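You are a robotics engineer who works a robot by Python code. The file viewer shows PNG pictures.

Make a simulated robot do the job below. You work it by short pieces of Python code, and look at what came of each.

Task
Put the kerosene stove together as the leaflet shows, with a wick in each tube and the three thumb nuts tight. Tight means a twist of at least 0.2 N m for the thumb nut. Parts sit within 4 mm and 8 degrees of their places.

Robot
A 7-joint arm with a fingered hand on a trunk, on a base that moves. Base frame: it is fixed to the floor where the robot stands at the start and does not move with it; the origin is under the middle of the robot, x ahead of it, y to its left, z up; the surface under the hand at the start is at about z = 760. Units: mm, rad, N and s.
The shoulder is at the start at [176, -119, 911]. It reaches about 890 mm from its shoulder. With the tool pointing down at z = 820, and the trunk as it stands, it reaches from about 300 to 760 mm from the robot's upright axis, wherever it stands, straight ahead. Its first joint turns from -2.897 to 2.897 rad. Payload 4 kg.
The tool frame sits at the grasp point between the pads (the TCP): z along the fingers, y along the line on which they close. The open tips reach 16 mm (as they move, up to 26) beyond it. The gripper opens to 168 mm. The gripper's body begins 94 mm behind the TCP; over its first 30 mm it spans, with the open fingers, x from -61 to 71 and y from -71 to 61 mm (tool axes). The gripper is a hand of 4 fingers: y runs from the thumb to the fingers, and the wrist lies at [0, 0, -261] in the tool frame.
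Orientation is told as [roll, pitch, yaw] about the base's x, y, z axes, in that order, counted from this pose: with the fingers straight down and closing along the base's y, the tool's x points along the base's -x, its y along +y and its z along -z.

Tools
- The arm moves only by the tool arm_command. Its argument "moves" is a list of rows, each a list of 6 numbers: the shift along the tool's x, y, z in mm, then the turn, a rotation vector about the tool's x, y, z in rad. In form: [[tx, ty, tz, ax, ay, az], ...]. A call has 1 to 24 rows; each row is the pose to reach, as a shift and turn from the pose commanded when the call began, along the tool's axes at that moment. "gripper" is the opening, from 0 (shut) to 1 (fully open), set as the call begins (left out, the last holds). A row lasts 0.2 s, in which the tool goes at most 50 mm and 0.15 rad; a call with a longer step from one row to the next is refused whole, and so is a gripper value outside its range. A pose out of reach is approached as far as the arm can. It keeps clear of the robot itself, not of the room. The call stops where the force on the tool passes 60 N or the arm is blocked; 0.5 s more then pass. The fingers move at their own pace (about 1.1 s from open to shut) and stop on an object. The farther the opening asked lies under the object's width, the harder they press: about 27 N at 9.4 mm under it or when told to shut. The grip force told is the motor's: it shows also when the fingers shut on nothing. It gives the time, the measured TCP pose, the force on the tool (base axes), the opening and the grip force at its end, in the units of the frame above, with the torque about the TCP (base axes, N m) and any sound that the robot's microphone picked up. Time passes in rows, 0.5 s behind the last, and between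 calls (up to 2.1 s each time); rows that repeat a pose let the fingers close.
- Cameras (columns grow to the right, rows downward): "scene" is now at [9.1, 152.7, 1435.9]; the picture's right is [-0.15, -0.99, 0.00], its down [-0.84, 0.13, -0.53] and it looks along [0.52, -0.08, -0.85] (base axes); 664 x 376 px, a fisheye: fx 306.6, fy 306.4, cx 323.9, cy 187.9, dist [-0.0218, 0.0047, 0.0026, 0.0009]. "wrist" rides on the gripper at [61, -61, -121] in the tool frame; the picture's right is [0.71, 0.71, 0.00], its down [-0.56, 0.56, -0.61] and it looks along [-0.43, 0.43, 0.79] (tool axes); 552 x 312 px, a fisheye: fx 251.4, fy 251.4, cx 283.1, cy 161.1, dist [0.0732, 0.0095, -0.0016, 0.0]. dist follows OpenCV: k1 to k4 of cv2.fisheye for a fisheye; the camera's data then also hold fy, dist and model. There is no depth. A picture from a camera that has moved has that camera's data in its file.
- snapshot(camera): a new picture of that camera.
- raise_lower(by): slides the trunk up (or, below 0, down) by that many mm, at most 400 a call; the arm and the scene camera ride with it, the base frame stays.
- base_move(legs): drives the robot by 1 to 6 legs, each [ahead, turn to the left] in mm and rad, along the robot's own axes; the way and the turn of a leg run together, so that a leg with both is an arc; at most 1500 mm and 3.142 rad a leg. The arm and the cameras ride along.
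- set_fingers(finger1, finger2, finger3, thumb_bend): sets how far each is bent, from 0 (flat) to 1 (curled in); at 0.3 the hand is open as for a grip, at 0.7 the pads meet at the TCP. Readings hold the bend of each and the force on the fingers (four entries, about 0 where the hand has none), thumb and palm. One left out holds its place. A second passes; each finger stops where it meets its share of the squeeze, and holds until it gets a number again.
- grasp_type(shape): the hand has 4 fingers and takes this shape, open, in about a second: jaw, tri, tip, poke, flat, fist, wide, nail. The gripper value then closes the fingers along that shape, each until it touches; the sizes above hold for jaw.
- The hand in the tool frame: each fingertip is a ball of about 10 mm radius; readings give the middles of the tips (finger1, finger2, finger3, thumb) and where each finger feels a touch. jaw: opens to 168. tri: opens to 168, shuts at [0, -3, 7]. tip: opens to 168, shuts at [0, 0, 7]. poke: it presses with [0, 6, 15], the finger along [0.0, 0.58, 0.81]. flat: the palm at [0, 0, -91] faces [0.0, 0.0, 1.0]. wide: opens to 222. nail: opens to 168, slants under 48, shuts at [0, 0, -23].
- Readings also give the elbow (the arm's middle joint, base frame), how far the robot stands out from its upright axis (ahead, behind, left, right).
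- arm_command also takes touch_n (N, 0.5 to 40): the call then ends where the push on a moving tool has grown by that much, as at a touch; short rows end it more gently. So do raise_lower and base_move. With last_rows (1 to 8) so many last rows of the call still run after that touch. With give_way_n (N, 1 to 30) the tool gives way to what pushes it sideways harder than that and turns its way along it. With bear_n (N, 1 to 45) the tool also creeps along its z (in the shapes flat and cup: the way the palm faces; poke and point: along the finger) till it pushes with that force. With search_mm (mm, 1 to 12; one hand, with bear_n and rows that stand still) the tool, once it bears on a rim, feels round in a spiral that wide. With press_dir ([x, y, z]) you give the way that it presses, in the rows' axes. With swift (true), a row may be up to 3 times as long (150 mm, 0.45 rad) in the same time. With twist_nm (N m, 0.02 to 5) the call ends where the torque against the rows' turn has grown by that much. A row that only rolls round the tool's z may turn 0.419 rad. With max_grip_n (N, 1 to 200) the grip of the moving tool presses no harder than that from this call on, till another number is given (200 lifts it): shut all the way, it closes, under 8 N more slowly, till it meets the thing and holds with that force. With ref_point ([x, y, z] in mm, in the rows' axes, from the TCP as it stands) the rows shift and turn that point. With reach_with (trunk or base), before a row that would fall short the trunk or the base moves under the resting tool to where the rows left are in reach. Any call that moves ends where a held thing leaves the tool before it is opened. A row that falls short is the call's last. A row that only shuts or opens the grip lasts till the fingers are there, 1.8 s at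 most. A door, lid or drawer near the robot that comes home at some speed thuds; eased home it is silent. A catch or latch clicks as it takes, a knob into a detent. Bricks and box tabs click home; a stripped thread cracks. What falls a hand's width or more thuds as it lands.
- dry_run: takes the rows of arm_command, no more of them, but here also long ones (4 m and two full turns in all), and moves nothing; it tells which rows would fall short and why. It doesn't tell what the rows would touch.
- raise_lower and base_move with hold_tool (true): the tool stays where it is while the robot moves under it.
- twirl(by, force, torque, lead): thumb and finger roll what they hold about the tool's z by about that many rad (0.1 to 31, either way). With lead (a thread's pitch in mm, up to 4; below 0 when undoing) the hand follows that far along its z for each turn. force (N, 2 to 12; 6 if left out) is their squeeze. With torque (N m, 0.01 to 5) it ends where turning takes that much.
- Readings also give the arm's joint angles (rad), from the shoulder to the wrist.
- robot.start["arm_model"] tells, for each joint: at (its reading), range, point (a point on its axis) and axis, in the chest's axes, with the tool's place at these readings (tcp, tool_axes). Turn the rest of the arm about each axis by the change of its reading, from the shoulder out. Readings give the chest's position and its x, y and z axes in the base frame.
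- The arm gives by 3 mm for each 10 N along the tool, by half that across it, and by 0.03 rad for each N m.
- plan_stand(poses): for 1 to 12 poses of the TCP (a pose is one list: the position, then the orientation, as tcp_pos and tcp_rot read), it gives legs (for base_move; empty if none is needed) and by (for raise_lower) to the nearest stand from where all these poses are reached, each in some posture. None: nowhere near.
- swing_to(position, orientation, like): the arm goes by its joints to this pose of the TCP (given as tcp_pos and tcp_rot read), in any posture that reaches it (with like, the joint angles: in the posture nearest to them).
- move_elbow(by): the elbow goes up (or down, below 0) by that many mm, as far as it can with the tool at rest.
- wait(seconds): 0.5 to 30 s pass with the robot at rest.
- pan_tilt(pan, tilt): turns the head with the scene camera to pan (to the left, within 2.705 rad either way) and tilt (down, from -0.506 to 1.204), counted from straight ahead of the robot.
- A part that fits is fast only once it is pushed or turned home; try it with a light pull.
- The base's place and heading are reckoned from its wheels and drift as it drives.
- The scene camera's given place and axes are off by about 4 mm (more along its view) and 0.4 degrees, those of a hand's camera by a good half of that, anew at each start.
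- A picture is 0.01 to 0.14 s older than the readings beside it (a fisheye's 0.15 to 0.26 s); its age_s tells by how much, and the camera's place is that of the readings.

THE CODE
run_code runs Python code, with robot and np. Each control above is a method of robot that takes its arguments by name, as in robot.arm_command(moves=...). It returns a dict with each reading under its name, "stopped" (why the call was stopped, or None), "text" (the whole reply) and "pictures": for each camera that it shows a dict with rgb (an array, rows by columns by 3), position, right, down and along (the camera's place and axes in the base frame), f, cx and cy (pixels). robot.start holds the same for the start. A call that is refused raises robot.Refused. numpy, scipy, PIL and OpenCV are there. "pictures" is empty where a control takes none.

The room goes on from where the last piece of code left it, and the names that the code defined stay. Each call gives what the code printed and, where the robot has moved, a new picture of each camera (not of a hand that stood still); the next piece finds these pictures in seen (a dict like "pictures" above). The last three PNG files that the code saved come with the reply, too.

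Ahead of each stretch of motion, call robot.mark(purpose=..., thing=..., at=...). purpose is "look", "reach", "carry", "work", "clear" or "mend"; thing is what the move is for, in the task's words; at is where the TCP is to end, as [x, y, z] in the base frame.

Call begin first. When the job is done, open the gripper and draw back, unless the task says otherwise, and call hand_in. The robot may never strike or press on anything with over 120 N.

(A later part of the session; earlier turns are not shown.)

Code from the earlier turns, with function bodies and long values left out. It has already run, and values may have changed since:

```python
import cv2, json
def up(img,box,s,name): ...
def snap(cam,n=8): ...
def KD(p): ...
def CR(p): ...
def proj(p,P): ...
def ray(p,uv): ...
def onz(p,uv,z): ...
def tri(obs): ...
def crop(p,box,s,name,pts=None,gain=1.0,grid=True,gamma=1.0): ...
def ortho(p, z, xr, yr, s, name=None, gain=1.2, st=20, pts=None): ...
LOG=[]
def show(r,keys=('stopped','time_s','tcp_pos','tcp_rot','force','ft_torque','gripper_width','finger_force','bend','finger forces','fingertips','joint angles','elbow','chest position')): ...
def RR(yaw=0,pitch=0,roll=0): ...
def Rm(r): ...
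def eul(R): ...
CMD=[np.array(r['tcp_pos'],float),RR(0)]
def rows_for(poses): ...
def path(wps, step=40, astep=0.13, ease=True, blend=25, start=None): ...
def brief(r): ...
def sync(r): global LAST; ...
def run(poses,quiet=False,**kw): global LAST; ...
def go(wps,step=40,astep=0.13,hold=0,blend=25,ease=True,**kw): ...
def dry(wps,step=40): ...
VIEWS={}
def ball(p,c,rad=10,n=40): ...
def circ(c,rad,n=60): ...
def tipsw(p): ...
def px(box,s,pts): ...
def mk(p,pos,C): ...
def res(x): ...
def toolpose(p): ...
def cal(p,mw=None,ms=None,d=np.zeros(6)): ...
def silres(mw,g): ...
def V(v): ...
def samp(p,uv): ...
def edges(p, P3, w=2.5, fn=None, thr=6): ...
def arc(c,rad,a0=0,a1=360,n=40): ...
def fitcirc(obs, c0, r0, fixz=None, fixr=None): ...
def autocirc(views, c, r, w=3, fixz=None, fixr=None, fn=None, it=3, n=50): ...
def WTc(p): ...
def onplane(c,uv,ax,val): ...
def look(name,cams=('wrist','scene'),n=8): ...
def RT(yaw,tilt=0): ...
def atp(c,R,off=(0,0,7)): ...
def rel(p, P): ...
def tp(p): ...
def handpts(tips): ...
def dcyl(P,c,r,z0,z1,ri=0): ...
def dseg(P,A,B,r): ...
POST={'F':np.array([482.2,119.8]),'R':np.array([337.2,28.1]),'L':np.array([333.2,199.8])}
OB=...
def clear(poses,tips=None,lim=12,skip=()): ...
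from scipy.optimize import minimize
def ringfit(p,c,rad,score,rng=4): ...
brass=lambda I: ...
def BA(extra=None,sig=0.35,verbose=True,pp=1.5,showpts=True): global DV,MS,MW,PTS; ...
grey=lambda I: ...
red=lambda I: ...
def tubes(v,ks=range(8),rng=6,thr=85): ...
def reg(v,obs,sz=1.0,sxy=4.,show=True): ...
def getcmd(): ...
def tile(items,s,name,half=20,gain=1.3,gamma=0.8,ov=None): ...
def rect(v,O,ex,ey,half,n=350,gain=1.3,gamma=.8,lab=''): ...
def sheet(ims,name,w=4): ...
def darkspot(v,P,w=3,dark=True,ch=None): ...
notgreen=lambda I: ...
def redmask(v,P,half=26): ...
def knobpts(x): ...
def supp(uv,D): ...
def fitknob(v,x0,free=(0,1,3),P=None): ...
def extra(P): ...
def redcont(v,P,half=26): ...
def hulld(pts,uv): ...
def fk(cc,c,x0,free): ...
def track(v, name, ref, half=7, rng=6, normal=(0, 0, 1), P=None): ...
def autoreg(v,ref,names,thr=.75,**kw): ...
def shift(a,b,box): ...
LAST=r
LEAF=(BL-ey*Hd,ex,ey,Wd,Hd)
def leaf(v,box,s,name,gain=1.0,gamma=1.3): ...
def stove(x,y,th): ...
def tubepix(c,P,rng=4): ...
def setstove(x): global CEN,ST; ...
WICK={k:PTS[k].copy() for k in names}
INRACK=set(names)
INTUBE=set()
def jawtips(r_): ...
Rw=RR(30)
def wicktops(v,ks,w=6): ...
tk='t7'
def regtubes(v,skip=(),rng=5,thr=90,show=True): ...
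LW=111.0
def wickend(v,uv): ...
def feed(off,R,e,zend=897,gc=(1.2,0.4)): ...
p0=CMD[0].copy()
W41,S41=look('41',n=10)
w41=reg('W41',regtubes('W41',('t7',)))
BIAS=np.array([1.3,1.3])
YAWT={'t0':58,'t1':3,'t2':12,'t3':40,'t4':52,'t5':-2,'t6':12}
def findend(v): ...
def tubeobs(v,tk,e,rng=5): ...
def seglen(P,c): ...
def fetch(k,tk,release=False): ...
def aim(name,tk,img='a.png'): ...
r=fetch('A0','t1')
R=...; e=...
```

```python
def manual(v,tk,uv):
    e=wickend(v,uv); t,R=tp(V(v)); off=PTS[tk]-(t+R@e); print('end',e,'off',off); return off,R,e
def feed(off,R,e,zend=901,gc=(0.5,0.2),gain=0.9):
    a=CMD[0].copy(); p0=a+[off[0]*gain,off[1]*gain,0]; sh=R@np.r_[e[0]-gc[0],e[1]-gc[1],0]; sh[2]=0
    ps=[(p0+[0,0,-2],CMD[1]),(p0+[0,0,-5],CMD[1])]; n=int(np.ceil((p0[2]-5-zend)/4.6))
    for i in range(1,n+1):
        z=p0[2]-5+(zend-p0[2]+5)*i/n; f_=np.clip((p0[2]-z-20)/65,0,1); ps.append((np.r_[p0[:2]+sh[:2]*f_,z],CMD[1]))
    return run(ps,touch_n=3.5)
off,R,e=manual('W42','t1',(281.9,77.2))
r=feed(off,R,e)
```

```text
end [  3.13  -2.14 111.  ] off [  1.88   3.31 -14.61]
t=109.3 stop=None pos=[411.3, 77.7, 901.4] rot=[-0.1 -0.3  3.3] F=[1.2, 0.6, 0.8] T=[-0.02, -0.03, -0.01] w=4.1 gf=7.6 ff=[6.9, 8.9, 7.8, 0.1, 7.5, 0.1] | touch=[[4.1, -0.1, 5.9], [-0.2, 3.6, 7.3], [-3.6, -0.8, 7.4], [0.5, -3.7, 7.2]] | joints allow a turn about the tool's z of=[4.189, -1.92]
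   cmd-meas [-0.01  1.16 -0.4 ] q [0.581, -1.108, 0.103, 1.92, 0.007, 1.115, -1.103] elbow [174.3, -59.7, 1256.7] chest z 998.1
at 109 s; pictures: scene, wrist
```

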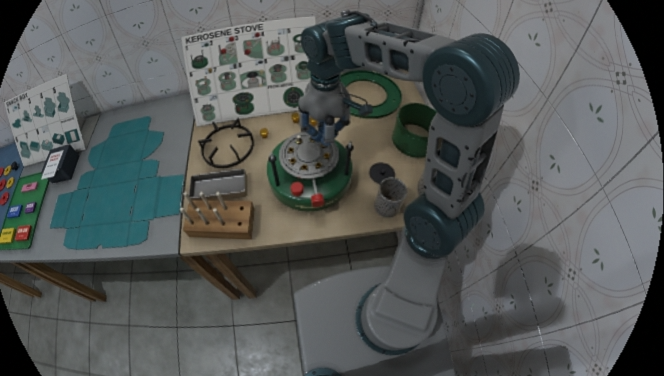

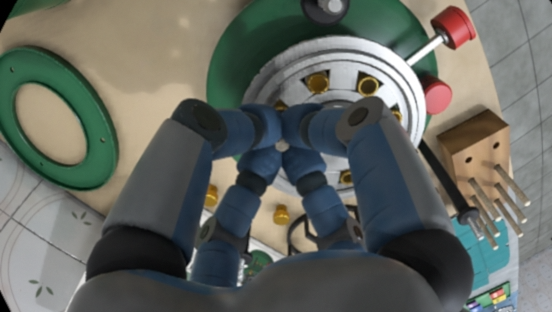

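```python
def findend(v):
    p=VIEWS[v]; c=WTc(p)
    def contour(x):
        E=np.r_[x,LW]; G=np.array([0.6,0.2,7.]); ue=proj(c,E); rad=4.3*251.4/np.linalg.norm(E-c['position']); pts=[];ns=[]
        ax=proj(c,G)-ue; ax/=np.linalg.norm(ax); nx=np.array([ax[1],-ax[0]])
        for f_ in np.linspace(0.06,0.42,12):
            Q=E+(G-E)*f_; uq=proj(c,Q); rq=4.3*251.4/np.linalg.norm(Q-c['position'])
            for s_ in(-1,1): pts.append(uq+s_*nx*rq); ns.append(s_*nx)
        for a_ in np.radians(np.linspace(-75,75,16)):
            n_=-ax*np.cos(a_)+nx*np.sin(a_); pts.append(ue+n_*rad); ns.append(n_)
        return np.array(pts),np.array(ns)
    col=samp(p,proj(c,np.array([[0.6,0.2,z] for z in (62,68,74,80)]))).mean(0); ch=lambda A:A/A.sum(-1,keepdims=True)
    def sc(x):
        P,N=contour(x); I=samp(p,P-N*1.1); O=samp(p,P+N*1.1); g=np.minimum(np.linalg.norm(I-O,axis=1),60)
        return -(g.mean()-900*np.linalg.norm(ch(samp(p,P-N*2))-ch(col),axis=1).mean()-0.1*((x-[1.5,-1])**2).sum())
    gg=np.arange(-6,6.1,.75); D=np.stack(np.meshgrid(gg+1.2,gg-1),-1).reshape(-1,2); d0=D[np.argmin([sc(x) for x in D])]
    s=minimize(sc,d0,method='Nelder-Mead',options=dict(xatol=.03,initial_simplex=d0+np.array([[0,0],[.5,0],[0,.5]])))
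    return np.r_[s.x,LW],contour(s.x)[0],-s.fun
print(findend('W42')[0],findend('W38')[0],findend('W39')[0])
INTUBE.add('t1')
r=fetch('B1','t2',release=True)
if r: off,R,e=aim('43','t2')
```

```text
[ -1.52   0.46 111.  ] [  0.56  -1.03 111.  ] [  1.08  -1.04 111.  ]
clear {'wicks': (4.7, 'f2dist', [298.0, 338.0, 876.0])}
t=114.6 stop=None pos=[296.9, 337.3, 873.9] rot=[ 0.  -0.2 24.6] F=[0.2, 0.2, -0.1] T=[0.02, -0.05, -0.02] w=4.9 gf=8.3 ff=[7.5, 8.7, 7.6, 0.0, 7.8, 0.0] | mean force=[0.09, 0.37, 0.33] | touch=[[5.2, -0.6, 7.1], [0.0, 4.3, 6.9], [-4.0, 0.1, 7.7], [-0.2, -3.6, 6.4]] | joints allow a turn about the tool's z of=[3.84, -2.094]
   cmd-meas [0.87 1.19 2.6 ] q [0.124, -1.293, 0.316, 1.728, 0.007, 1.096, -0.836] elbow [190.2, 87.6, 1236.1] chest z 995.9
post distances [34, 56, 114]
t=117.5 stop=None pos=[379.8, 75.0, 987.7] rot=[-0.1 -0.1 12. ] F=[0.4, -1.0, 0.4] T=[-0.01, 0.01, 0.02] w=5.0 gf=8.2 ff=[7.2, 8.4, 7.6, 0.1, 8.1, 0.0] | mean force=[0.2, 0.18, -0.86] | touch=[[5.8, -0.6, 6.0], [0.2, 3.9, 6.7], [-4.3, 0.4, 7.3], [0.4, -3.8, 5.6]] | joints allow a turn about the tool's z of=[4.363, -1.745]
   cmd-meas [-1.9   1.82  1.3 ] q [0.576, -1.152, -0.068, 1.81, 0.017, 1.4, -1.222] elbow [133.8, -78.6, 1260.4] chest z 996.3
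43 cmd [377.9   76.82 989.  ] read [379.8  75.  987.7] cam [377.74  74.93 987.45] [-0.14 -0.18 11.99]
W43 d [ 0.57  1.51  0.05  0.03 -0.09  0.31] tool [378.31  76.44 987.5 ] true-cmd [ 0.41 -0.39 -1.5 ] res {'t1': [0.3, 0.6], 't2': [-0.3, -0.5], 't3': [0.0, 0.0]}
end [ -3.33   1.16 111.  ] 31 off [ -5.43  -1.55 -10.03]
at 118 s; pictures: scene, wrist, a.png
```

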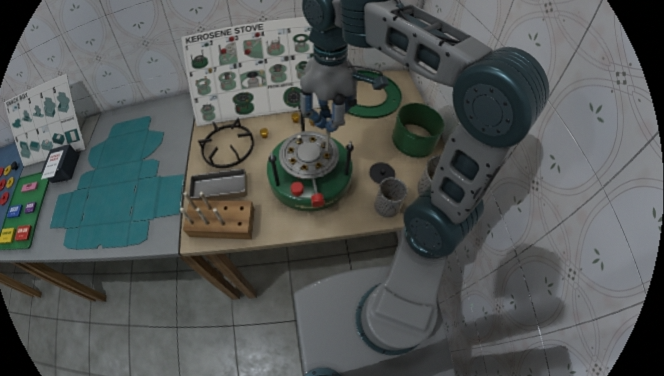

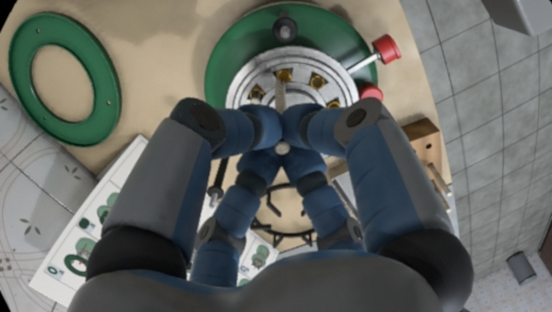

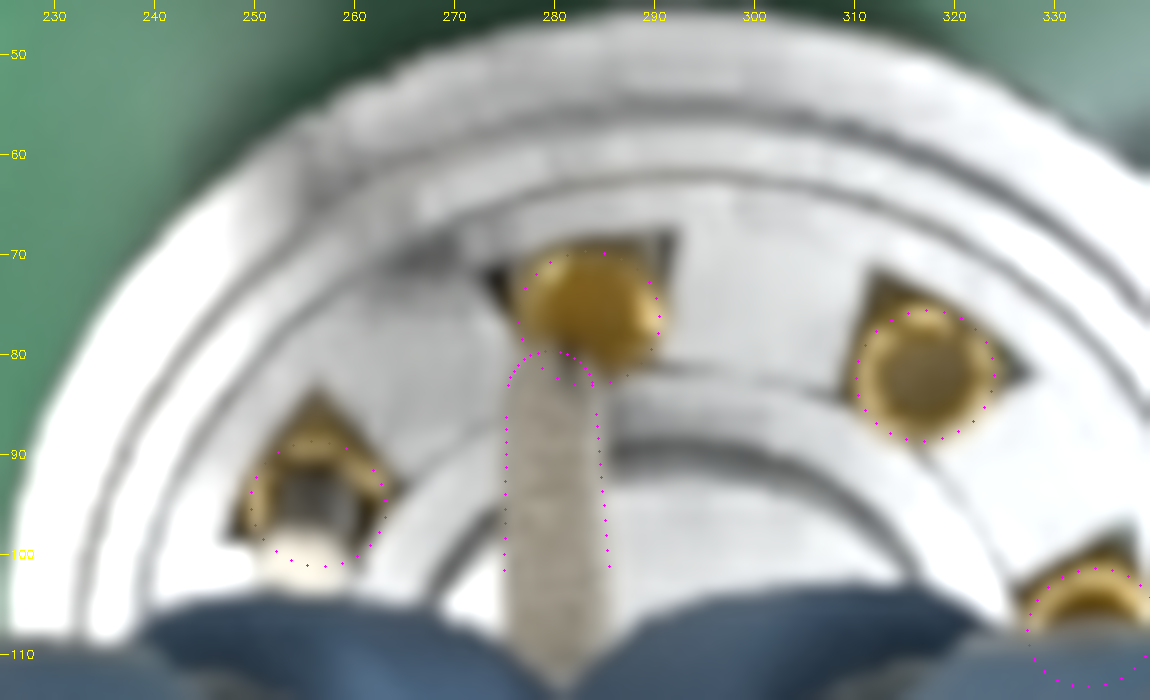

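```python
LW=108.7
off,R,e=manual('W43','t2',(279.7,83.1))
r=feed(off,R,e,zend=899.5)
```

```text
end [ -1.98   0.01 108.7 ] off [ -4.34  -0.15 -12.33]
t=121.7 stop=stopped in row 19: the force on the tool changed by as much as was asked; the commanded pose now lies on the row's line, as far along as the tool got pos=[377.5, 77.2, 920.3] rot=[-0.2 -0.2 12. ] F=[2.1, 1.1, -0.8] T=[-0.04, -0.02, 0.0] w=4.2 gf=7.8 ff=[7.2, 7.8, 8.2, 0.0, 7.3, 0.0] | touch=[[5.1, 0.7, 5.5], [-0.3, 4.5, 7.3], [-3.8, -0.4, 7.2], [-0.1, -4.2, 5.4]] | joints allow a turn about the tool's z of=[4.363, -1.745] | stopped in row 19=the force on the tool changed by as much as was asked; the commanded pose now lies on the row's line, as far along as the tool got
   cmd-meas [0. 0. 0.] q [0.599, -1.185, -0.021, 1.995, 0.009, 1.166, -1.201] elbow [144.7, -75.5, 1260.0] chest z 996.3
at 122 s; pictures: scene, wrist
```

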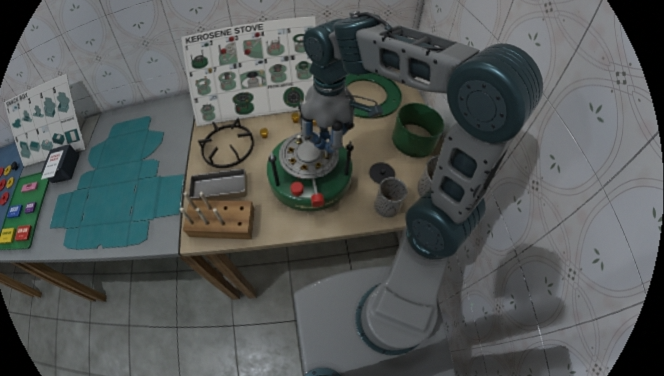

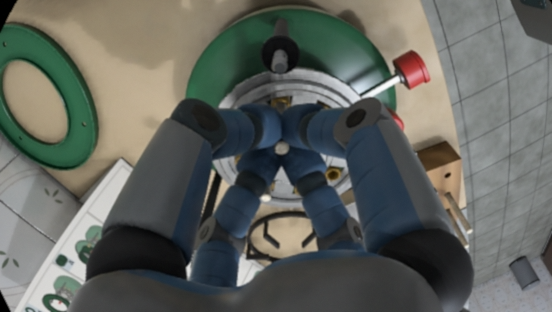

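```python
def resume(zend=901):
    Fm=np.array(LAST['force']); CMD[0]=getcmd(); CMD[1]=RR(YAWT[tk]); sh=np.clip(Fm[:2]*0.7,-2,2); p0=CMD[0].copy(); n=int(np.ceil((p0[2]-zend)/4.5))
    return run([(np.r_[p0[:2]+sh,p0[2]+(zend-p0[2])*i/n],CMD[1]) for i in range(1,n+1)],touch_n=4.5)
tk='t2'; r=resume(900)
```

```text
t=123.3 stop=None pos=[377.7, 78.8, 900.5] rot=[-0.2 -0.1 12.1] F=[0.2, -0.8, 0.0] T=[-0.04, 0.03, 0.01] w=4.0 gf=8.0 ff=[7.6, 8.0, 7.3, 0.0, 7.5, 0.0] | touch=[[5.9, 0.5, 6.4], [0.3, 4.1, 6.5], [-4.3, -0.1, 7.1], [0.3, -4.0, 6.9]] | joints allow a turn about the tool's z of=[4.363, -1.745]
   cmd-meas [-0.13 -1.74 -0.5 ] q [0.599, -1.187, 0.009, 2.03, 0.009, 1.103, -1.199] elbow [146.6, -71.8, 1258.9] chest z 996.3
at 123 s; pictures: scene, wrist
```

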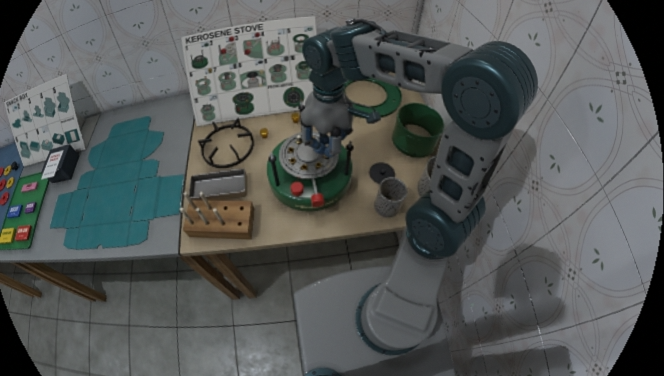

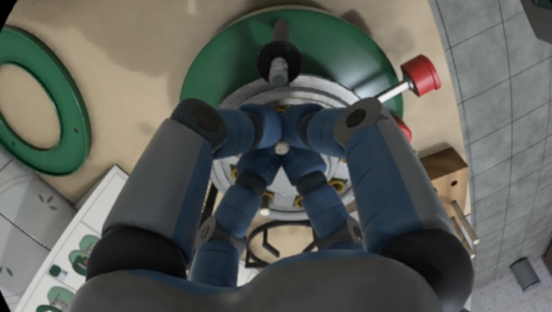

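```python
def feed(off,R,e,zend=None,gc=(0.5,0.2),gain=0.9):
    zend=790.5+LW if zend is None else zend
    a=CMD[0].copy(); p0=a+[off[0]*gain,off[1]*gain,0]; sh=R@np.r_[e[0]-gc[0],e[1]-gc[1],0]; sh[2]=0
    ps=[(p0+[0,0,-2],CMD[1]),(p0+[0,0,-5],CMD[1])]; n=int(np.ceil((p0[2]-5-zend)/4.6))
    for i in range(1,n+1):
        z=p0[2]-5+(zend-p0[2]+5)*i/n; f_=np.clip((p0[2]-z-18)/35,0,1); ps.append((np.r_[p0[:2]+sh[:2]*f_,z],CMD[1]))
    return run(ps,touch_n=4.5)
def nextwick(k,t_,name):
    global LW,tk,off,R,e
    INTUBE.add(tk); tk=t_; n0=len(LOG)
    r=fetch(k,tk,release=True)
    if r:
        g=[l for l in LOG[n0:] if 'touch:' in l][0]; zg=json.loads(g.split('tcp_pos: ')[1].split('\n')[0])[2]
        LW=111+0.7*(zg-876.7); print('LW',LW)
        off,R,e=aim(name,tk)
nextwick('A1','t0','44')
```

```text
clear {'wicks': (6.4, 'f1dist', [257.0, 344.0, 876.0])}
t=128.4 stop=None pos=[255.5, 344.4, 878.0] rot=[-0.2 -0.1 44.9] F=[-0.4, 0.5, -1.0] T=[0.0, 0.0, 0.01] w=4.1 gf=8.6 ff=[7.3, 8.5, 7.8, 0.1, 8.4, 0.0] | mean force=[-0.13, -0.04, 0.44] | touch=[[4.8, 0.4, 5.8], [0.2, 4.3, 7.2], [-3.1, -0.1, 7.0], [0.0, -5.3, 7.2]] | joints allow a turn about the tool's z of=[4.014, -1.92]
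   cmd-meas [ 1.06 -0.18 -1.5 ] q [0.051, -1.326, 0.251, 1.812, 0.007, 1.079, -1.082] elbow [176.5, 89.5, 1241.7] chest z 996.3
post distances [35, 115, 59]
t=131.7 stop=None pos=[436.8, 103.1, 989.3] rot=[ 0.1  0.  57.7] F=[0.0, -0.4, -0.9] T=[-0.04, -0.01, 0.01] w=4.1 gf=7.8 ff=[6.9, 8.3, 7.7, 0.0, 8.4, 0.0] | mean force=[0.46, -0.22, -0.4] | touch=[[5.0, -0.1, 6.1], [-0.1, 4.4, 6.6], [-4.1, -0.7, 7.0], [0.2, -5.2, 7.7]] | joints allow a turn about the tool's z of=[5.411, -0.873]
   cmd-meas [-1.6   0.52 -0.3 ] q [0.442, -0.953, 0.101, 1.609, -0.012, 1.431, -2.053] elbow [188.1, -39.7, 1253.3] chest z 996.3
LW 111.90999999999997
44 cmd [435.2  103.62 989.  ] read [436.8 103.1 989.3] cam [436.39 102.92 989.32] [-0.    0.07 57.75]
W44 d [-2.34  1.06 -0.12 -0.    0.03 -0.05] tool [434.05 103.98 989.2 ] true-cmd [-1.15  0.36  0.2 ] res {'t0': [0.2, 0.1], 't1': [-0.3, -0.3], 't2': [0.2, 0.4], 't3': [-0.1, -0.2]}
end [ -1.62  -1.49 111.91] 39 off [ -2.5   -1.11 -10.81]
at 132 s; pictures: scene, wrist, a.png
```

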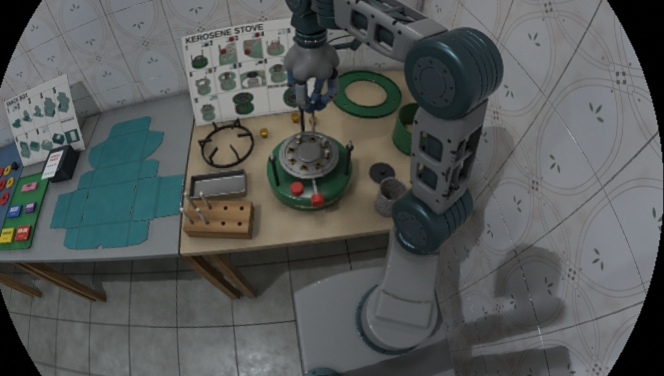

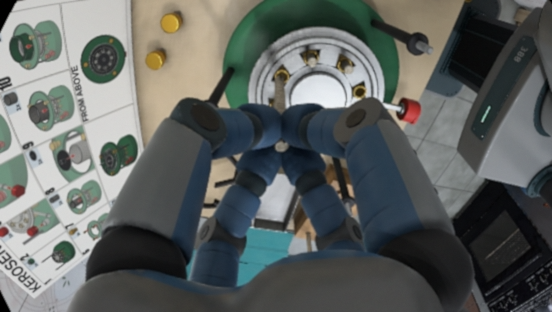

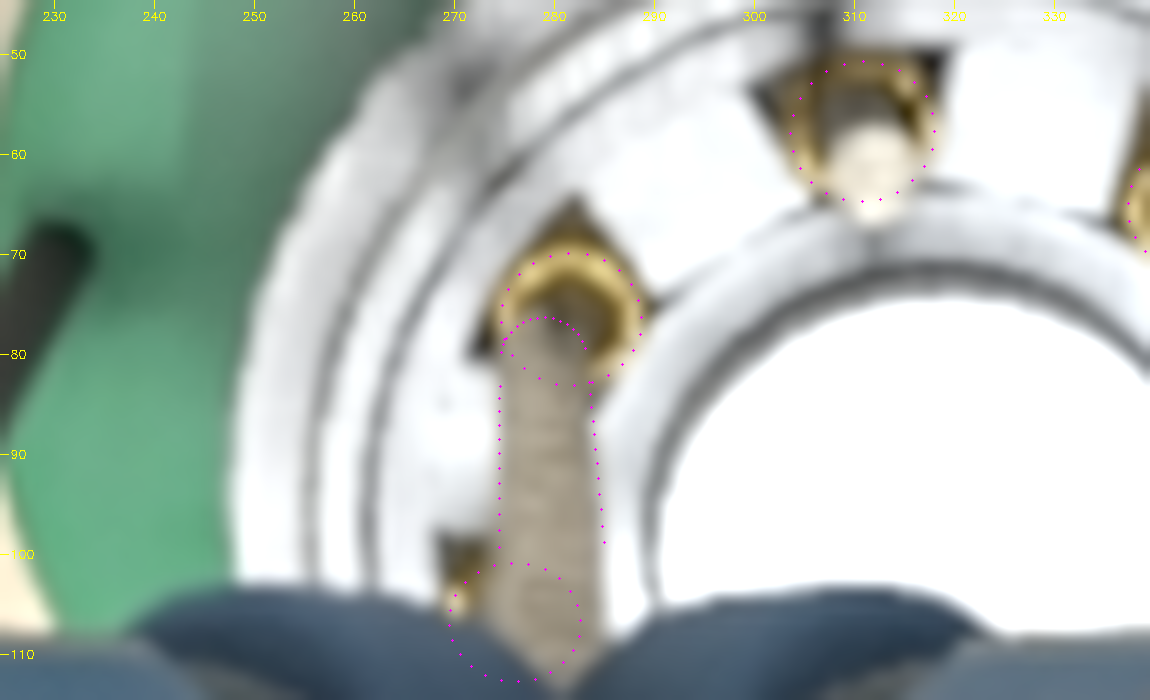

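```python
def finish(uv,v):
    off,R,e=manual(v,tk,uv) if uv is not None else (globals()['off'],globals()['R'],globals()['e'])
    r=feed(off,R,e)
    if r['stopped'] and r['tcp_pos'][2]<955 and abs(r['force'][2])<4: r=resume(790.5+LW)
    return not r['stopped']
if finish((279.0,79.6),'W44'): nextwick('B2','t3','45')
```

```text
end [ -0.77  -2.16 111.91] off [ -2.62  -0.04 -10.81]
t=136.1 stop=None pos=[434.1, 104.0, 903.2] rot=[ 0.1 -0.1 58.2] F=[1.0, 1.1, 0.4] T=[0.01, -0.01, 0.01] w=4.1 gf=7.7 ff=[6.9, 8.1, 8.3, 0.1, 8.5, 0.1] | touch=[[4.0, 0.2, 6.4], [0.1, 3.8, 6.9], [-3.4, -0.1, 6.9], [0.0, -5.8, 7.0]] | joints allow a turn about the tool's z of=[5.236, -0.873]
   cmd-meas [ 1.42 -0.6  -0.79] q [0.527, -1.068, 0.192, 1.799, -0.003, 1.148, -2.04] elbow [198.9, -39.0, 1243.0] chest z 996.1
clear {'wicks': (6.4, 'f1dist', [304.0, 379.0, 876.0])}
t=141.2 stop=None pos=[304.8, 380.6, 877.6] rot=[-0.2 -0.2 39.8] F=[-0.6, 0.0, 0.4] T=[0.01, -0.01, 0.02] w=5.3 gf=7.8 ff=[6.9, 7.2, 7.1, 0.1, 7.0, 0.1] | mean force=[0.0, 0.02, 0.24] | touch=[[4.0, 0.5, 6.2], [-0.9, 5.7, 5.6], [-5.1, -0.6, 5.7], [0.7, -4.3, 5.7]] | joints allow a turn about the tool's z of=[4.189, -1.92]
   cmd-meas [-1.22 -1.2  -1.1 ] q [0.026, -1.213, 0.414, 1.583, 0.014, 1.143, -1.091] elbow [197.5, 125.0, 1224.8] chest z 999.0
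post distances [34, 70, 140]
t=144.1 stop=None pos=[353.3, 98.5, 991.1] rot=[-0.1  0.2 39.9] F=[0.1, -0.4, 0.3] T=[-0.01, 0.04, 0.01] w=5.2 gf=7.9 ff=[6.8, 7.0, 7.2, 0.0, 7.2, 0.1] | mean force=[0.26, -0.23, -0.97] | touch=[[4.1, 0.4, 5.9], [-0.6, 4.9, 6.0], [-4.5, -0.4, 6.6], [-0.4, -4.2, 6.3]] | joints allow a turn about the tool's z of=[5.061, -1.396]
   cmd-meas [-0.66  1.42 -2.1 ] q [0.478, -1.147, -0.152, 1.888, 0.014, 1.407, -1.611] elbow [125.9, -78.2, 1263.5] chest z 999.2
LW 111.62999999999998
45 cmd [352.64  99.92 989.  ] read [353.3  98.5 991.1] cam [351.16  99.33 990.63] [-0.12  0.24 39.96]
W45 d [-1.02  0.65 -0.31  0.05 -0.08  0.4 ] tool [350.14  99.98 990.32] true-cmd [-2.49  0.06  1.32] res {'t0': [0.1, 0.4], 't1': [0.1, 0.1], 't2': [0.1, -0.2], 't3': [-0.3, -0.2]}
end [ -3.46   2.29 111.63] 41 off [ -0.1   -3.87 -12.19]
at 144 s; pictures: scene, wrist, a.png
```

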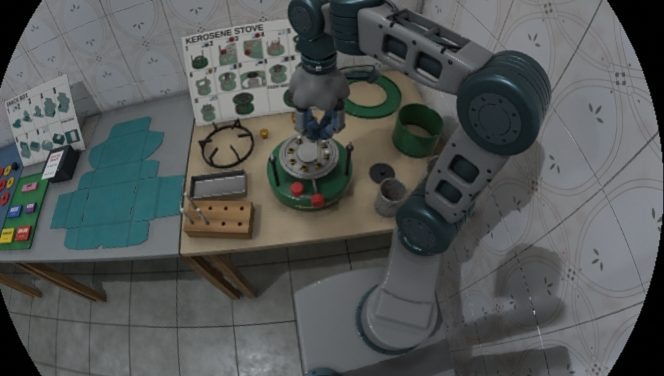

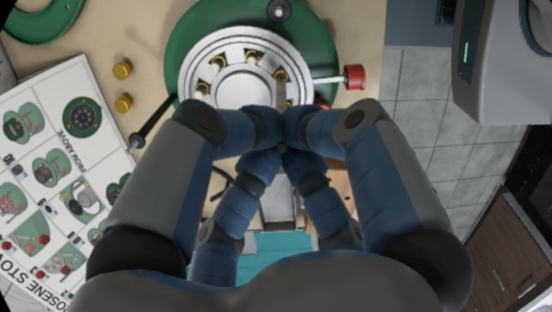

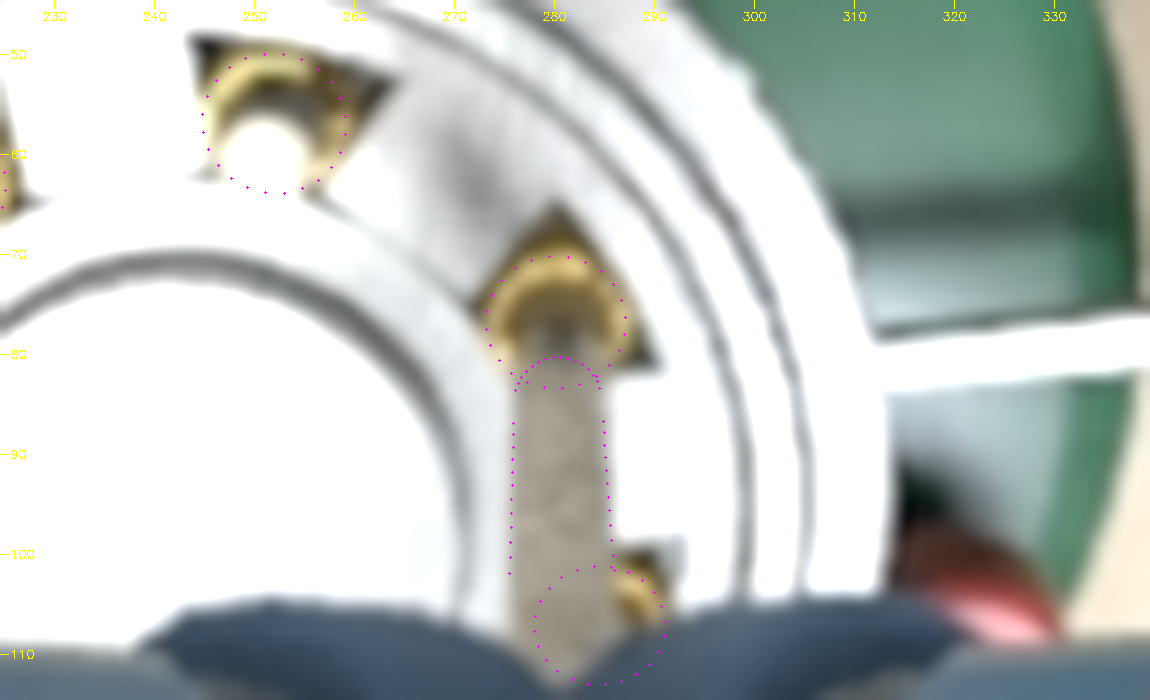

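```python
if finish((280.4,81.1),'W45'): nextwick('A2','t4','46')
```

```text
end [ -0.84  -0.21 111.63] off [  0.31  -0.27 -12.21]
t=148.5 stop=None pos=[355.2, 100.4, 900.9] rot=[-0.2  0.3 39.9] F=[0.3, 1.1, -0.4] T=[0.02, 0.0, -0.01] w=5.7 gf=8.1 ff=[6.9, 7.9, 7.4, 0.1, 7.2, 0.0] | touch=[[4.3, 0.9, 6.5], [-1.1, 4.8, 6.2], [-5.2, -0.2, 5.9], [-0.2, -4.6, 5.9]] | joints allow a turn about the tool's z of=[5.061, -1.396]
   cmd-meas [-0.99 -0.17  1.23] q [0.503, -1.175, -0.061, 2.112, 0.007, 1.093, -1.6] elbow [144.0, -66.2, 1263.1] chest z 999.2
clear {'wicks': (6.4, 'f1dist', [262.0, 386.0, 876.0])}
t=153.5 stop=None pos=[261.9, 386.2, 873.9] rot=[-0.3  0.1 44.7] F=[0.3, 0.4, 0.3] T=[0.03, 0.03, 0.03] w=6.8 gf=7.8 ff=[6.4, 6.3, 6.6, 0.0, 6.2, 0.0] | mean force=[0.03, -0.05, -0.06] | touch=[[4.6, 0.5, 6.0], [-0.6, 6.5, 6.0], [-3.0, 1.7, 5.7], [-0.1, -2.6, 5.4]] | joints allow a turn about the tool's z of=[4.189, -1.92]
   cmd-meas [ 0.47 -0.67  2.6 ] q [-0.099, -1.171, 0.321, 1.73, 0.009, 1.094, -1.089] elbow [179.6, 129.1, 1234.3] chest z 999.1
post distances [34, 104, 140]
t=156.6 stop=None pos=[352.3, 135.4, 990.0] rot=[-0.3  0.2 52. ] F=[0.7, -0.3, -0.2] T=[-0.01, 0.01, 0.02] w=5.9 gf=8.4 ff=[6.3, 7.2, 6.6, 0.0, 6.7, 0.1] | mean force=[0.06, 0.1, -0.5] | touch=[[3.9, 0.3, 5.6], [0.4, 6.4, 6.4], [-4.3, 1.2, 5.8], [-0.1, -3.3, 6.5]] | joints allow a turn about the tool's z of=[5.236, -1.222]
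   cmd-meas [-1.19 -1.28 -1.  ] q [0.333, -1.068, -0.145, 1.887, 0.031, 1.401, -1.775] elbow [137.4, -55.4, 1264.0] chest z 999.2
LW 109.03999999999995
46 cmd [351.11 134.12 989.  ] read [352.3 135.4 990. ] cam [352.39 133.49 989.37] [-0.25  0.24 52.  ]
W46 d [-2.08  1.49 -0.25 -0.03 -0.    0.24] tool [350.31 134.98 989.12] true-cmd [-0.8   0.85  0.12] res {'t0': [-0.2, -0.1], 't1': [-0.2, 0.0], 't2': [0.4, -0.1], 't3': [-0.2, 0.3], 't4': [-0.1, -0.3], 't6': [0.3, 0.1], 't7': [0.2, 0.0]}
end [ -1.29   1.42 109.04] 43 off [ -0.56  -2.38 -13.58]
at 157 s; pictures: scene, wrist, a.png
```

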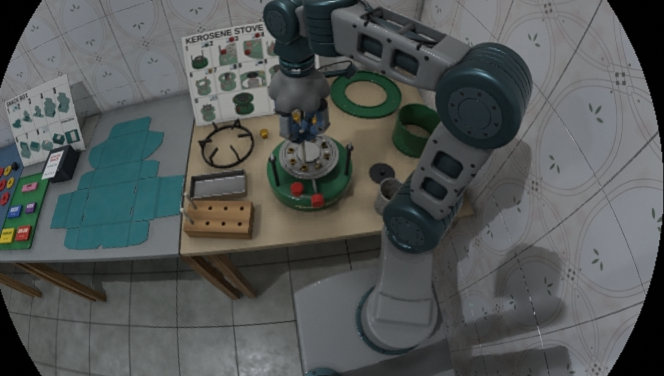

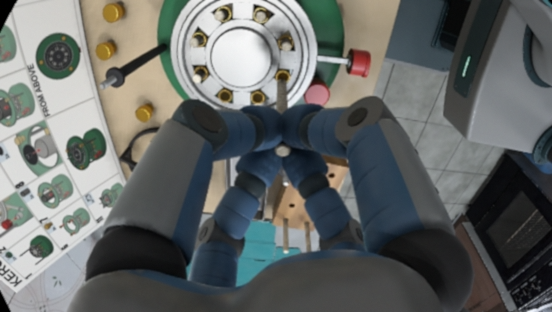

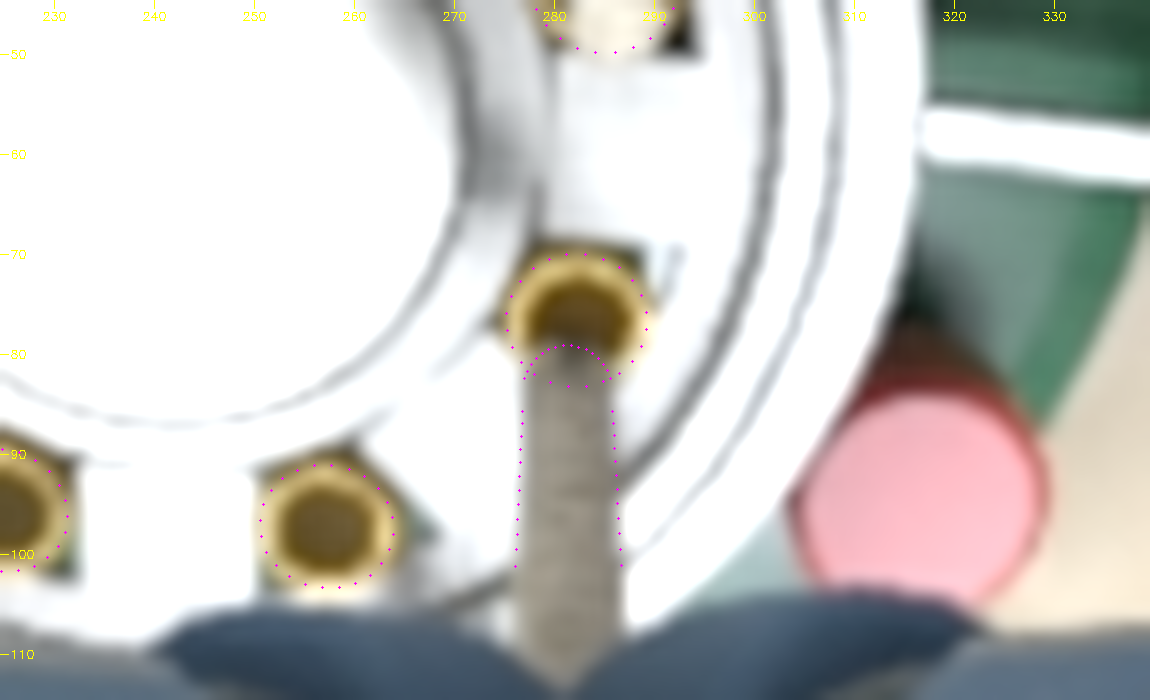

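```python
if finish((281.3,82.9),'W46'): nextwick('B3','t6','47')
```

```text
end [ -0.85   1.04 109.04] off [ -0.6   -1.8  -13.59]
t=161.3 stop=None pos=[350.0, 134.6, 898.3] rot=[-0.3  0.3 52. ] F=[1.8, 0.9, 1.2] T=[-0.02, -0.03, 0.03] w=5.9 gf=8.1 ff=[6.2, 7.8, 7.2, 0.0, 7.4, 0.0] | touch=[[4.2, 0.2, 5.8], [0.0, 5.2, 6.0], [-4.1, 0.1, 6.0], [-0.2, -3.0, 6.0]] | joints allow a turn about the tool's z of=[5.061, -1.222]
   cmd-meas [ 0.74 -0.52  1.24] q [0.36, -1.101, -0.065, 2.126, 0.014, 1.084, -1.749] elbow [153.9, -47.1, 1261.1] chest z 999.2
clear {'wicks': (6.2, 'f1dist', [309.0, 421.0, 876.0])}
t=166.9 stop=None pos=[309.0, 420.2, 874.6] rot=[-0.3 -0.1 24.9] F=[0.3, 0.2, -1.0] T=[0.0, 0.02, 0.0] w=6.1 gf=6.7 ff=[5.2, 5.9, 5.8, 0.1, 5.8, 0.0] | mean force=[0.25, -0.13, 0.14] | touch=[[3.3, 0.3, 7.1], [-0.2, 3.9, 7.3], [-5.5, -0.7, 6.5], [-0.1, -4.9, 6.0]] | joints allow a turn about the tool's z of=[4.014, -2.094]
   cmd-meas [0.41 1.2  1.9 ] q [-0.202, -0.969, 0.44, 1.545, 0.012, 1.157, -0.845] elbow [198.3, 168.6, 1219.1] chest z 997.2
post distances [51, 144, 90]
t=170.4 stop=None pos=[407.8, 160.5, 988.7] rot=[-0.1 -0.1 12.2] F=[-0.3, -0.2, 0.8] T=[-0.02, 0.0, -0.01] w=5.6 gf=7.8 ff=[5.9, 7.8, 7.6, 0.0, 7.5, 0.0] | mean force=[-0.06, -0.1, 0.08] | touch=[[2.9, 0.0, 5.7], [0.7, 3.9, 6.7], [-6.1, 0.2, 5.5], [-0.6, -5.1, 5.3]] | joints allow a turn about the tool's z of=[4.538, -1.92]
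   cmd-meas [0.6  0.42 0.3 ] q [0.096, -0.695, -0.037, 1.77, 0.016, 1.408, -1.199] elbow [168.7, -1.8, 1259.3] chest z 997.0
LW 109.52999999999999
47 cmd [408.4  160.92 989.  ] read [407.8 160.5 988.7] cam [406.64 161.33 989.48] [-0.17 -0.15 12.1 ]
W47 d [-0.4  -0.58 -1.52  0.05 -0.03  0.54] tool [406.23 160.75 987.96] true-cmd [-2.17 -0.17 -1.04] res {'t0': [0.2, 0.3], 't4': [-0.3, -0.3], 't5': [-0.1, 0.1], 't6': [-0.0, -0.1], 't7': [0.3, -0.1]}
end [ -4.99   2.16 109.53] 22 off [ -4.19  -3.03 -11.95]
at 170 s; pictures: scene, wrist, a.png
```

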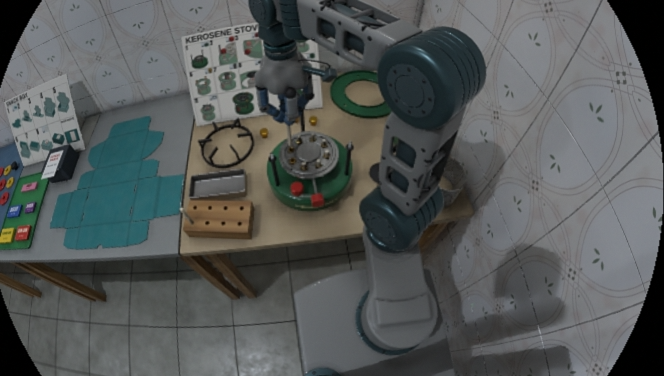

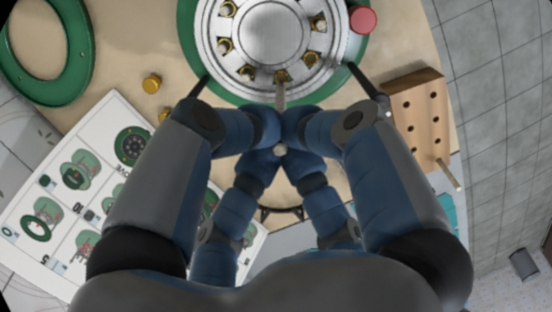

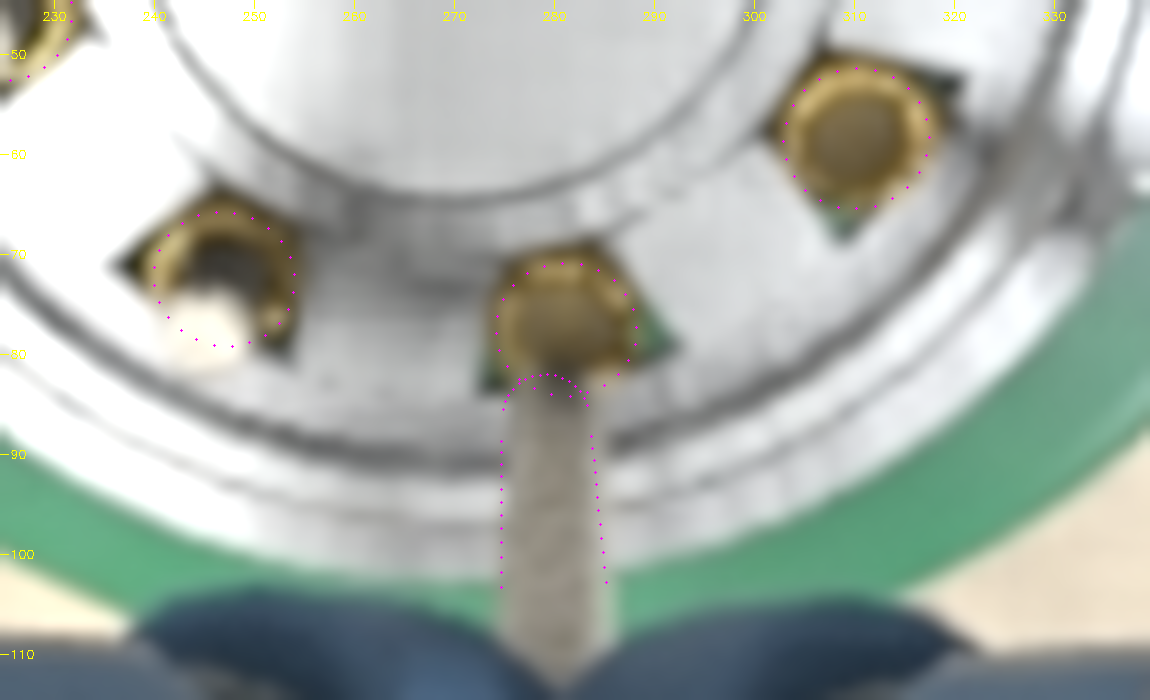

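```python
if finish((280.4,84.8),'W47'): nextwick('A3','t5','48')
```

```text
end [ -2.96   1.92 109.53] off [ -2.26  -2.37 -11.95]
t=175.2 stop=None pos=[407.9, 161.5, 900.8] rot=[-0.1  0.  12.2] F=[-1.4, -0.5, 0.7] T=[-0.01, 0.05, 0.03] w=6.4 gf=8.1 ff=[6.2, 7.5, 7.5, 0.0, 7.7, 0.0] | touch=[[3.2, -0.1, 7.1], [-0.1, 4.5, 5.9], [-6.2, -0.2, 6.5], [0.3, -3.7, 6.4]] | joints allow a turn about the tool's z of=[4.538, -1.92]
   cmd-meas [ 1.5  -0.31 -0.77] q [0.122, -0.726, 0.044, 1.993, 0.005, 1.107, -1.182] elbow [183.2, 10.6, 1255.5] chest z 997.0
clear {'wicks': (6.5, 'f1dist', [268.0, 427.0, 876.0])}
t=180.3 stop=None pos=[269.3, 426.0, 875.2] rot=[-0.1 -0.1 25. ] F=[0.0, -0.2, -0.5] T=[-0.01, 0.01, 0.0] w=7.0 gf=7.7 ff=[7.1, 7.5, 7.3, 0.1, 7.0, 0.1] | mean force=[0.05, -0.18, 0.47] | touch=[[3.9, 0.0, 6.0], [0.5, 3.5, 6.4], [-4.8, 0.6, 6.5], [0.1, -5.2, 5.7]] | joints allow a turn about the tool's z of=[4.014, -2.269]
   cmd-meas [-1.2   0.87  1.3 ] q [-0.394, -0.826, 0.318, 1.724, 0.005, 1.1, -0.792] elbow [175.3, 173.5, 1237.3] chest z 997.0
post distances [34, 132, 122]
t=183.3 stop=None pos=[374.0, 156.3, 990.1] rot=[-0.1 -0.2 -2.1] F=[0.2, 0.1, -0.2] T=[0.0, 0.0, -0.03] w=7.0 gf=7.6 ff=[6.9, 7.3, 7.4, 0.0, 7.0, 0.1] | mean force=[0.19, 0.12, -0.37] | touch=[[3.5, -0.6, 5.8], [0.1, 4.3, 5.8], [-5.8, 0.1, 5.4], [-0.4, -4.8, 6.7]] | joints allow a turn about the tool's z of=[4.363, -2.094]
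   cmd-meas [ 0.21  3.09 -1.1 ] q [0.033, -0.661, -0.176, 1.909, 0.024, 1.407, -0.929] elbow [136.1, -10.9, 1260.6] chest z 997.0
LW 109.95
48 cmd [374.21 159.39 989.  ] read [374.  156.3 990.1] cam [371.35 156.43 990.35] [-0.23 -0.27 -2.1 ]
W48 d [ 2.37  0.01 -1.54  0.16 -0.07  0.41] tool [373.72 156.43 988.81] true-cmd [-0.49 -2.95 -0.19] res {'t0': [0.1, 0.1], 't1': [0.3, 0.0], 't2': [0.1, 0.2], 't3': [0.2, -0.0], 't4': [-0.8, -0.7], 't5': [-0.1, 0.1]}
end [ -3.07  -0.19 109.95] 24 off [ -4.69   3.39 -12.39]
at 183 s; pictures: scene, wrist, a.png
```

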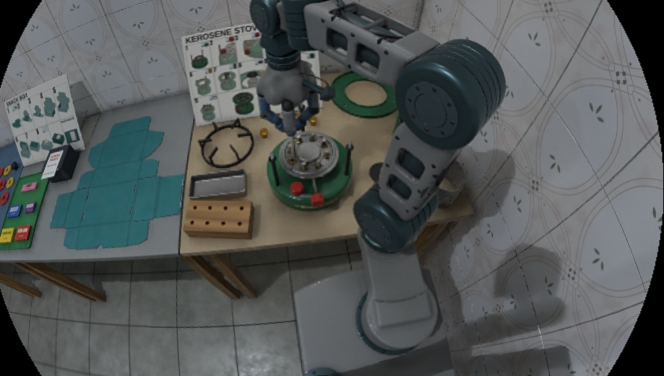

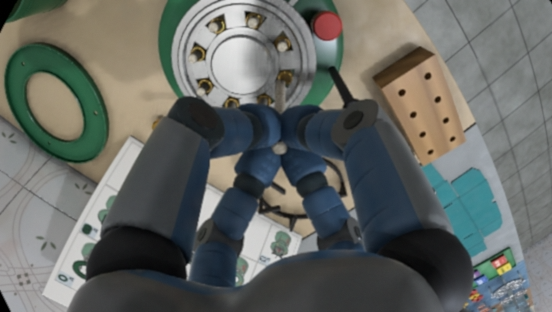

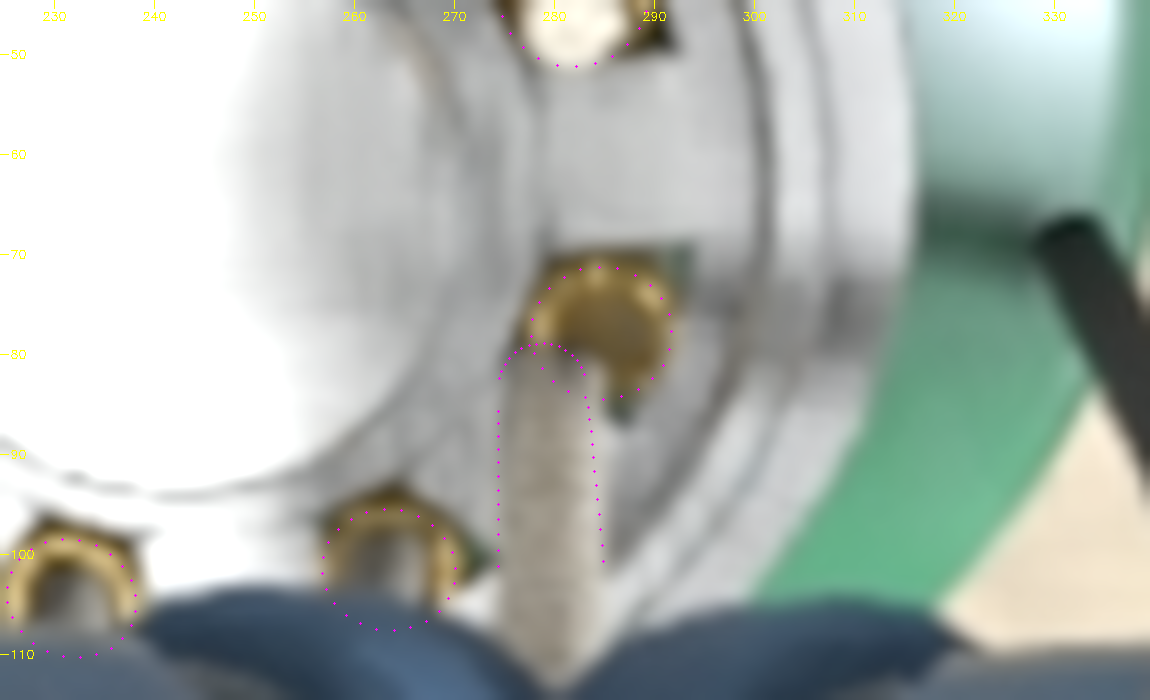

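```python
print(tk,LW,CMD[0])
finish((280.0,83.0),'W48')
```

```text
t5 109.95 [374.21 159.39 989.  ]
end [ -2.04   0.46 109.95] off [ -3.68   2.7  -12.39]
t=188.1 stop=None pos=[373.7, 162.3, 901.0] rot=[-0.2 -0.2 -2.1] F=[0.1, -0.2, -0.4] T=[0.01, -0.02, 0.01] w=6.9 gf=7.9 ff=[6.4, 7.3, 7.2, 0.1, 7.4, 0.0] | touch=[[3.3, -0.3, 6.2], [0.5, 3.8, 7.1], [-4.1, -0.4, 5.2], [0.1, -4.6, 6.2]] | joints allow a turn about the tool's z of=[4.363, -2.094]
   cmd-meas [-0.26 -0.31 -0.55] q [0.038, -0.686, -0.096, 2.143, 0.01, 1.093, -0.895] elbow [155.2, -2.4, 1259.5] chest z 997.0
at 188 s; pictures: scene, wrist
```

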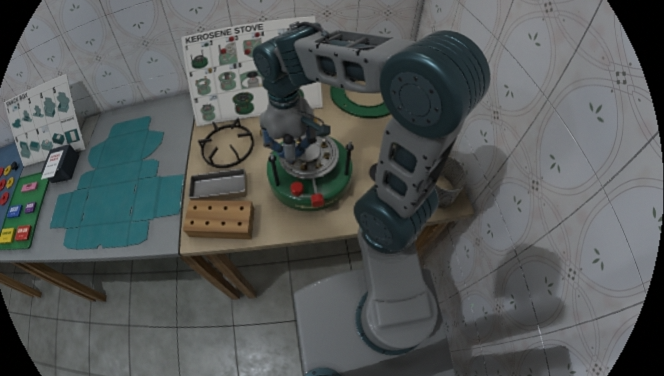

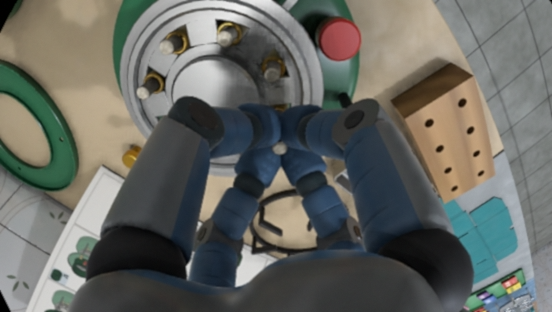

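```python
c0=np.array([706,-114,766.])
for v in VIEWS:
    c=V(v); u=proj(c,c0); u2=proj(c,np.array([609,-119,766.]))
    H,Wd=c['rgb'].shape[:2]
    if 0<u2[0]<Wd and 0<u2[1]<H: print(v,np.round(c['position']),np.round(u),np.round(u2),round(np.linalg.norm(c['position']-[609,-119,766])))
```

```text
S0 [   7.  157. 1446.] [371. 107.] [381. 128.] 949
W0 [ 364. -169. 1241.] [192. 129.] [216.  99.] 537
W1 [ 365. -170. 1240.] [193. 130.] [216.  99.] 535
W3 [ 415.  -93. 1048.] [168. 167.] [185. 118.] 343
S3 [   7.  157. 1446.] [371. 107.] [381. 128.] 949
W4 [ 418.  -93. 1049.] [169. 166.] [186. 116.] 342
S4 [   7.  157. 1446.] [371. 107.] [381. 128.] 949
W5 [411. -99. 955.] [155. 220.] [168. 169.] 275
S5 [   7.  157. 1446.] [371. 107.] [381. 128.] 949
W6 [402. -94. 894.] [148. 233.] [154. 190.] 244
S6 [   7.  157. 1446.] [371. 107.] [381. 128.] 949
W7 [403. -93. 893.] [149. 233.] [155. 190.] 243
W8 [ 211.  113. 1005.] [ 64. 173.] [ 58. 141.] 519
S8 [   7.  157. 1445.] [371. 107.] [381. 128.] 948
W9 [216. 109. 977.] [ 56. 184.] [ 47. 152.] 501
W10 [215. 113. 972.] [ 54. 185.] [ 45. 153.] 502
W11 [216. 112. 964.] [ 52. 189.] [ 42. 157.] 497
W12 [215. 112. 962.] [ 51. 189.] [ 41. 157.] 497
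W13 [213. 112. 961.] [ 51. 191.] [ 41. 159.] 498
W14 [ 211.  111. 1017.] [ 67. 171.] [ 61. 138.] 524
S14 [   7.  157. 1452.] [371. 108.] [380. 129.] 953
W15 [214. 112. 985.] [ 58. 181.] [ 50. 149.] 507
W16 [216. 118. 974.] [ 52. 183.] [ 43. 151.] 505
W17 [ 222.   94. 1112.] [ 78. 121.] [82. 87.] 561
S17 [   7.  157. 1452.] [371. 108.] [380. 130.] 953
W18 [ 223.   95. 1112.] [ 79. 120.] [83. 87.] 561
S18 [ -71.  157. 1452.] [366.  93.] [374. 112.] 1005
W19 [489. -78. 956.] [102. 140.] [140.  67.] 228
S19 [ -72.  157. 1451.] [366.  93.] [374. 112.] 1004
W20 [483. -77. 903.] [ 82. 186.] [106. 108.] 190
W21 [483. -76. 903.] [ 82. 184.] [106. 107.] 191
W22 [177.  50. 973.] [  9. 197.] [  7. 167.] 508
S22 [ -72.  157. 1452.] [366.  93.] [374. 112.] 1005
W23 [186.  51. 971.] [ 12. 200.] [ 10. 169.] 500
W24 [193.  54. 967.] [ 10. 199.] [  8. 168.] 493
W25 [205.  52. 968.] [ 11. 197.] [  9. 165.] 483
S25 [ -72.  157. 1452.] [366.  93.] [374. 112.] 1005
W26 [212.  52. 969.] [ 11. 195.] [  9. 162.] 478
S26 [ -72.  157. 1452.] [366.  93.] [374. 112.] 1005
W27 [213.  53. 969.] [ 13. 194.] [ 11. 161.] 477
S27 [ -72.  157. 1452.] [366.  93.] [374. 112.] 1005
W28 [213.  54. 969.] [ 12. 194.] [  9. 161.] 478
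S28 [ -72.  157. 1452.] [366.  93.] [374. 112.] 1005
W29 [213.  55. 968.] [ 11. 195.] [  8. 161.] 477
S29 [ -72.  157. 1452.] [366.  93.] [374. 112.] 1005
W30 [214.  54. 969.] [ 11. 194.] [  9. 160.] 476
W31 [208.  52. 969.] [ 12. 195.] [  9. 163.] 481
W32 [223.  55. 971.] [  9. 193.] [  7. 158.] 471
S32 [ -72.  157. 1452.] [366.  93.] [374. 112.] 1005
W33 [176.  69. 970.] [  6. 198.] [  3. 168.] 514
W34 [195.  70. 970.] [  6. 194.] [  3. 162.] 499
S34 [ -73.  156. 1452.] [365.  93.] [374. 112.] 1006
S35 [ -72.  157. 1452.] [366.  93.] [374. 112.] 1005
S38 [ -71.  157. 1451.] [366.  93.] [374. 112.] 1004
S41 [ -71.  157. 1451.] [366.  93.] [374. 112.] 1004
W42 [ 354.   16. 1113.] [ 83. 100.] [101.  57.] 451
W43 [ 332.    7. 1108.] [61. 85.] [84. 45.] 458
W48 [ 311.  101. 1109.] [ 54. 107.] [62. 64.] 505
at 188 s; pictures: none, as the robot has not moved
```

```python
crop(VIEWS['W20'],(0,60,220,312),4,'a.png',gain=1.5,gamma=.8)
crop(VIEWS['W5'],(60,120,280,312),4,'b.png',gain=1.5,gamma=.8)
print(LEAF)
crop(VIEWS['S0'],(180,10,480,260),4,'c.png',gain=1.3,gamma=.9)
```

```text
(array([ 778.89,  462.84, 1028.73]), array([ 0.03, -1.  , -0.  ]), array([-0.48, -0.01, -0.88]), np.float64(415.38284670423633), np.float64(296.1412056650873))
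at 188 s; pictures: a.png, b.png, c.png
```

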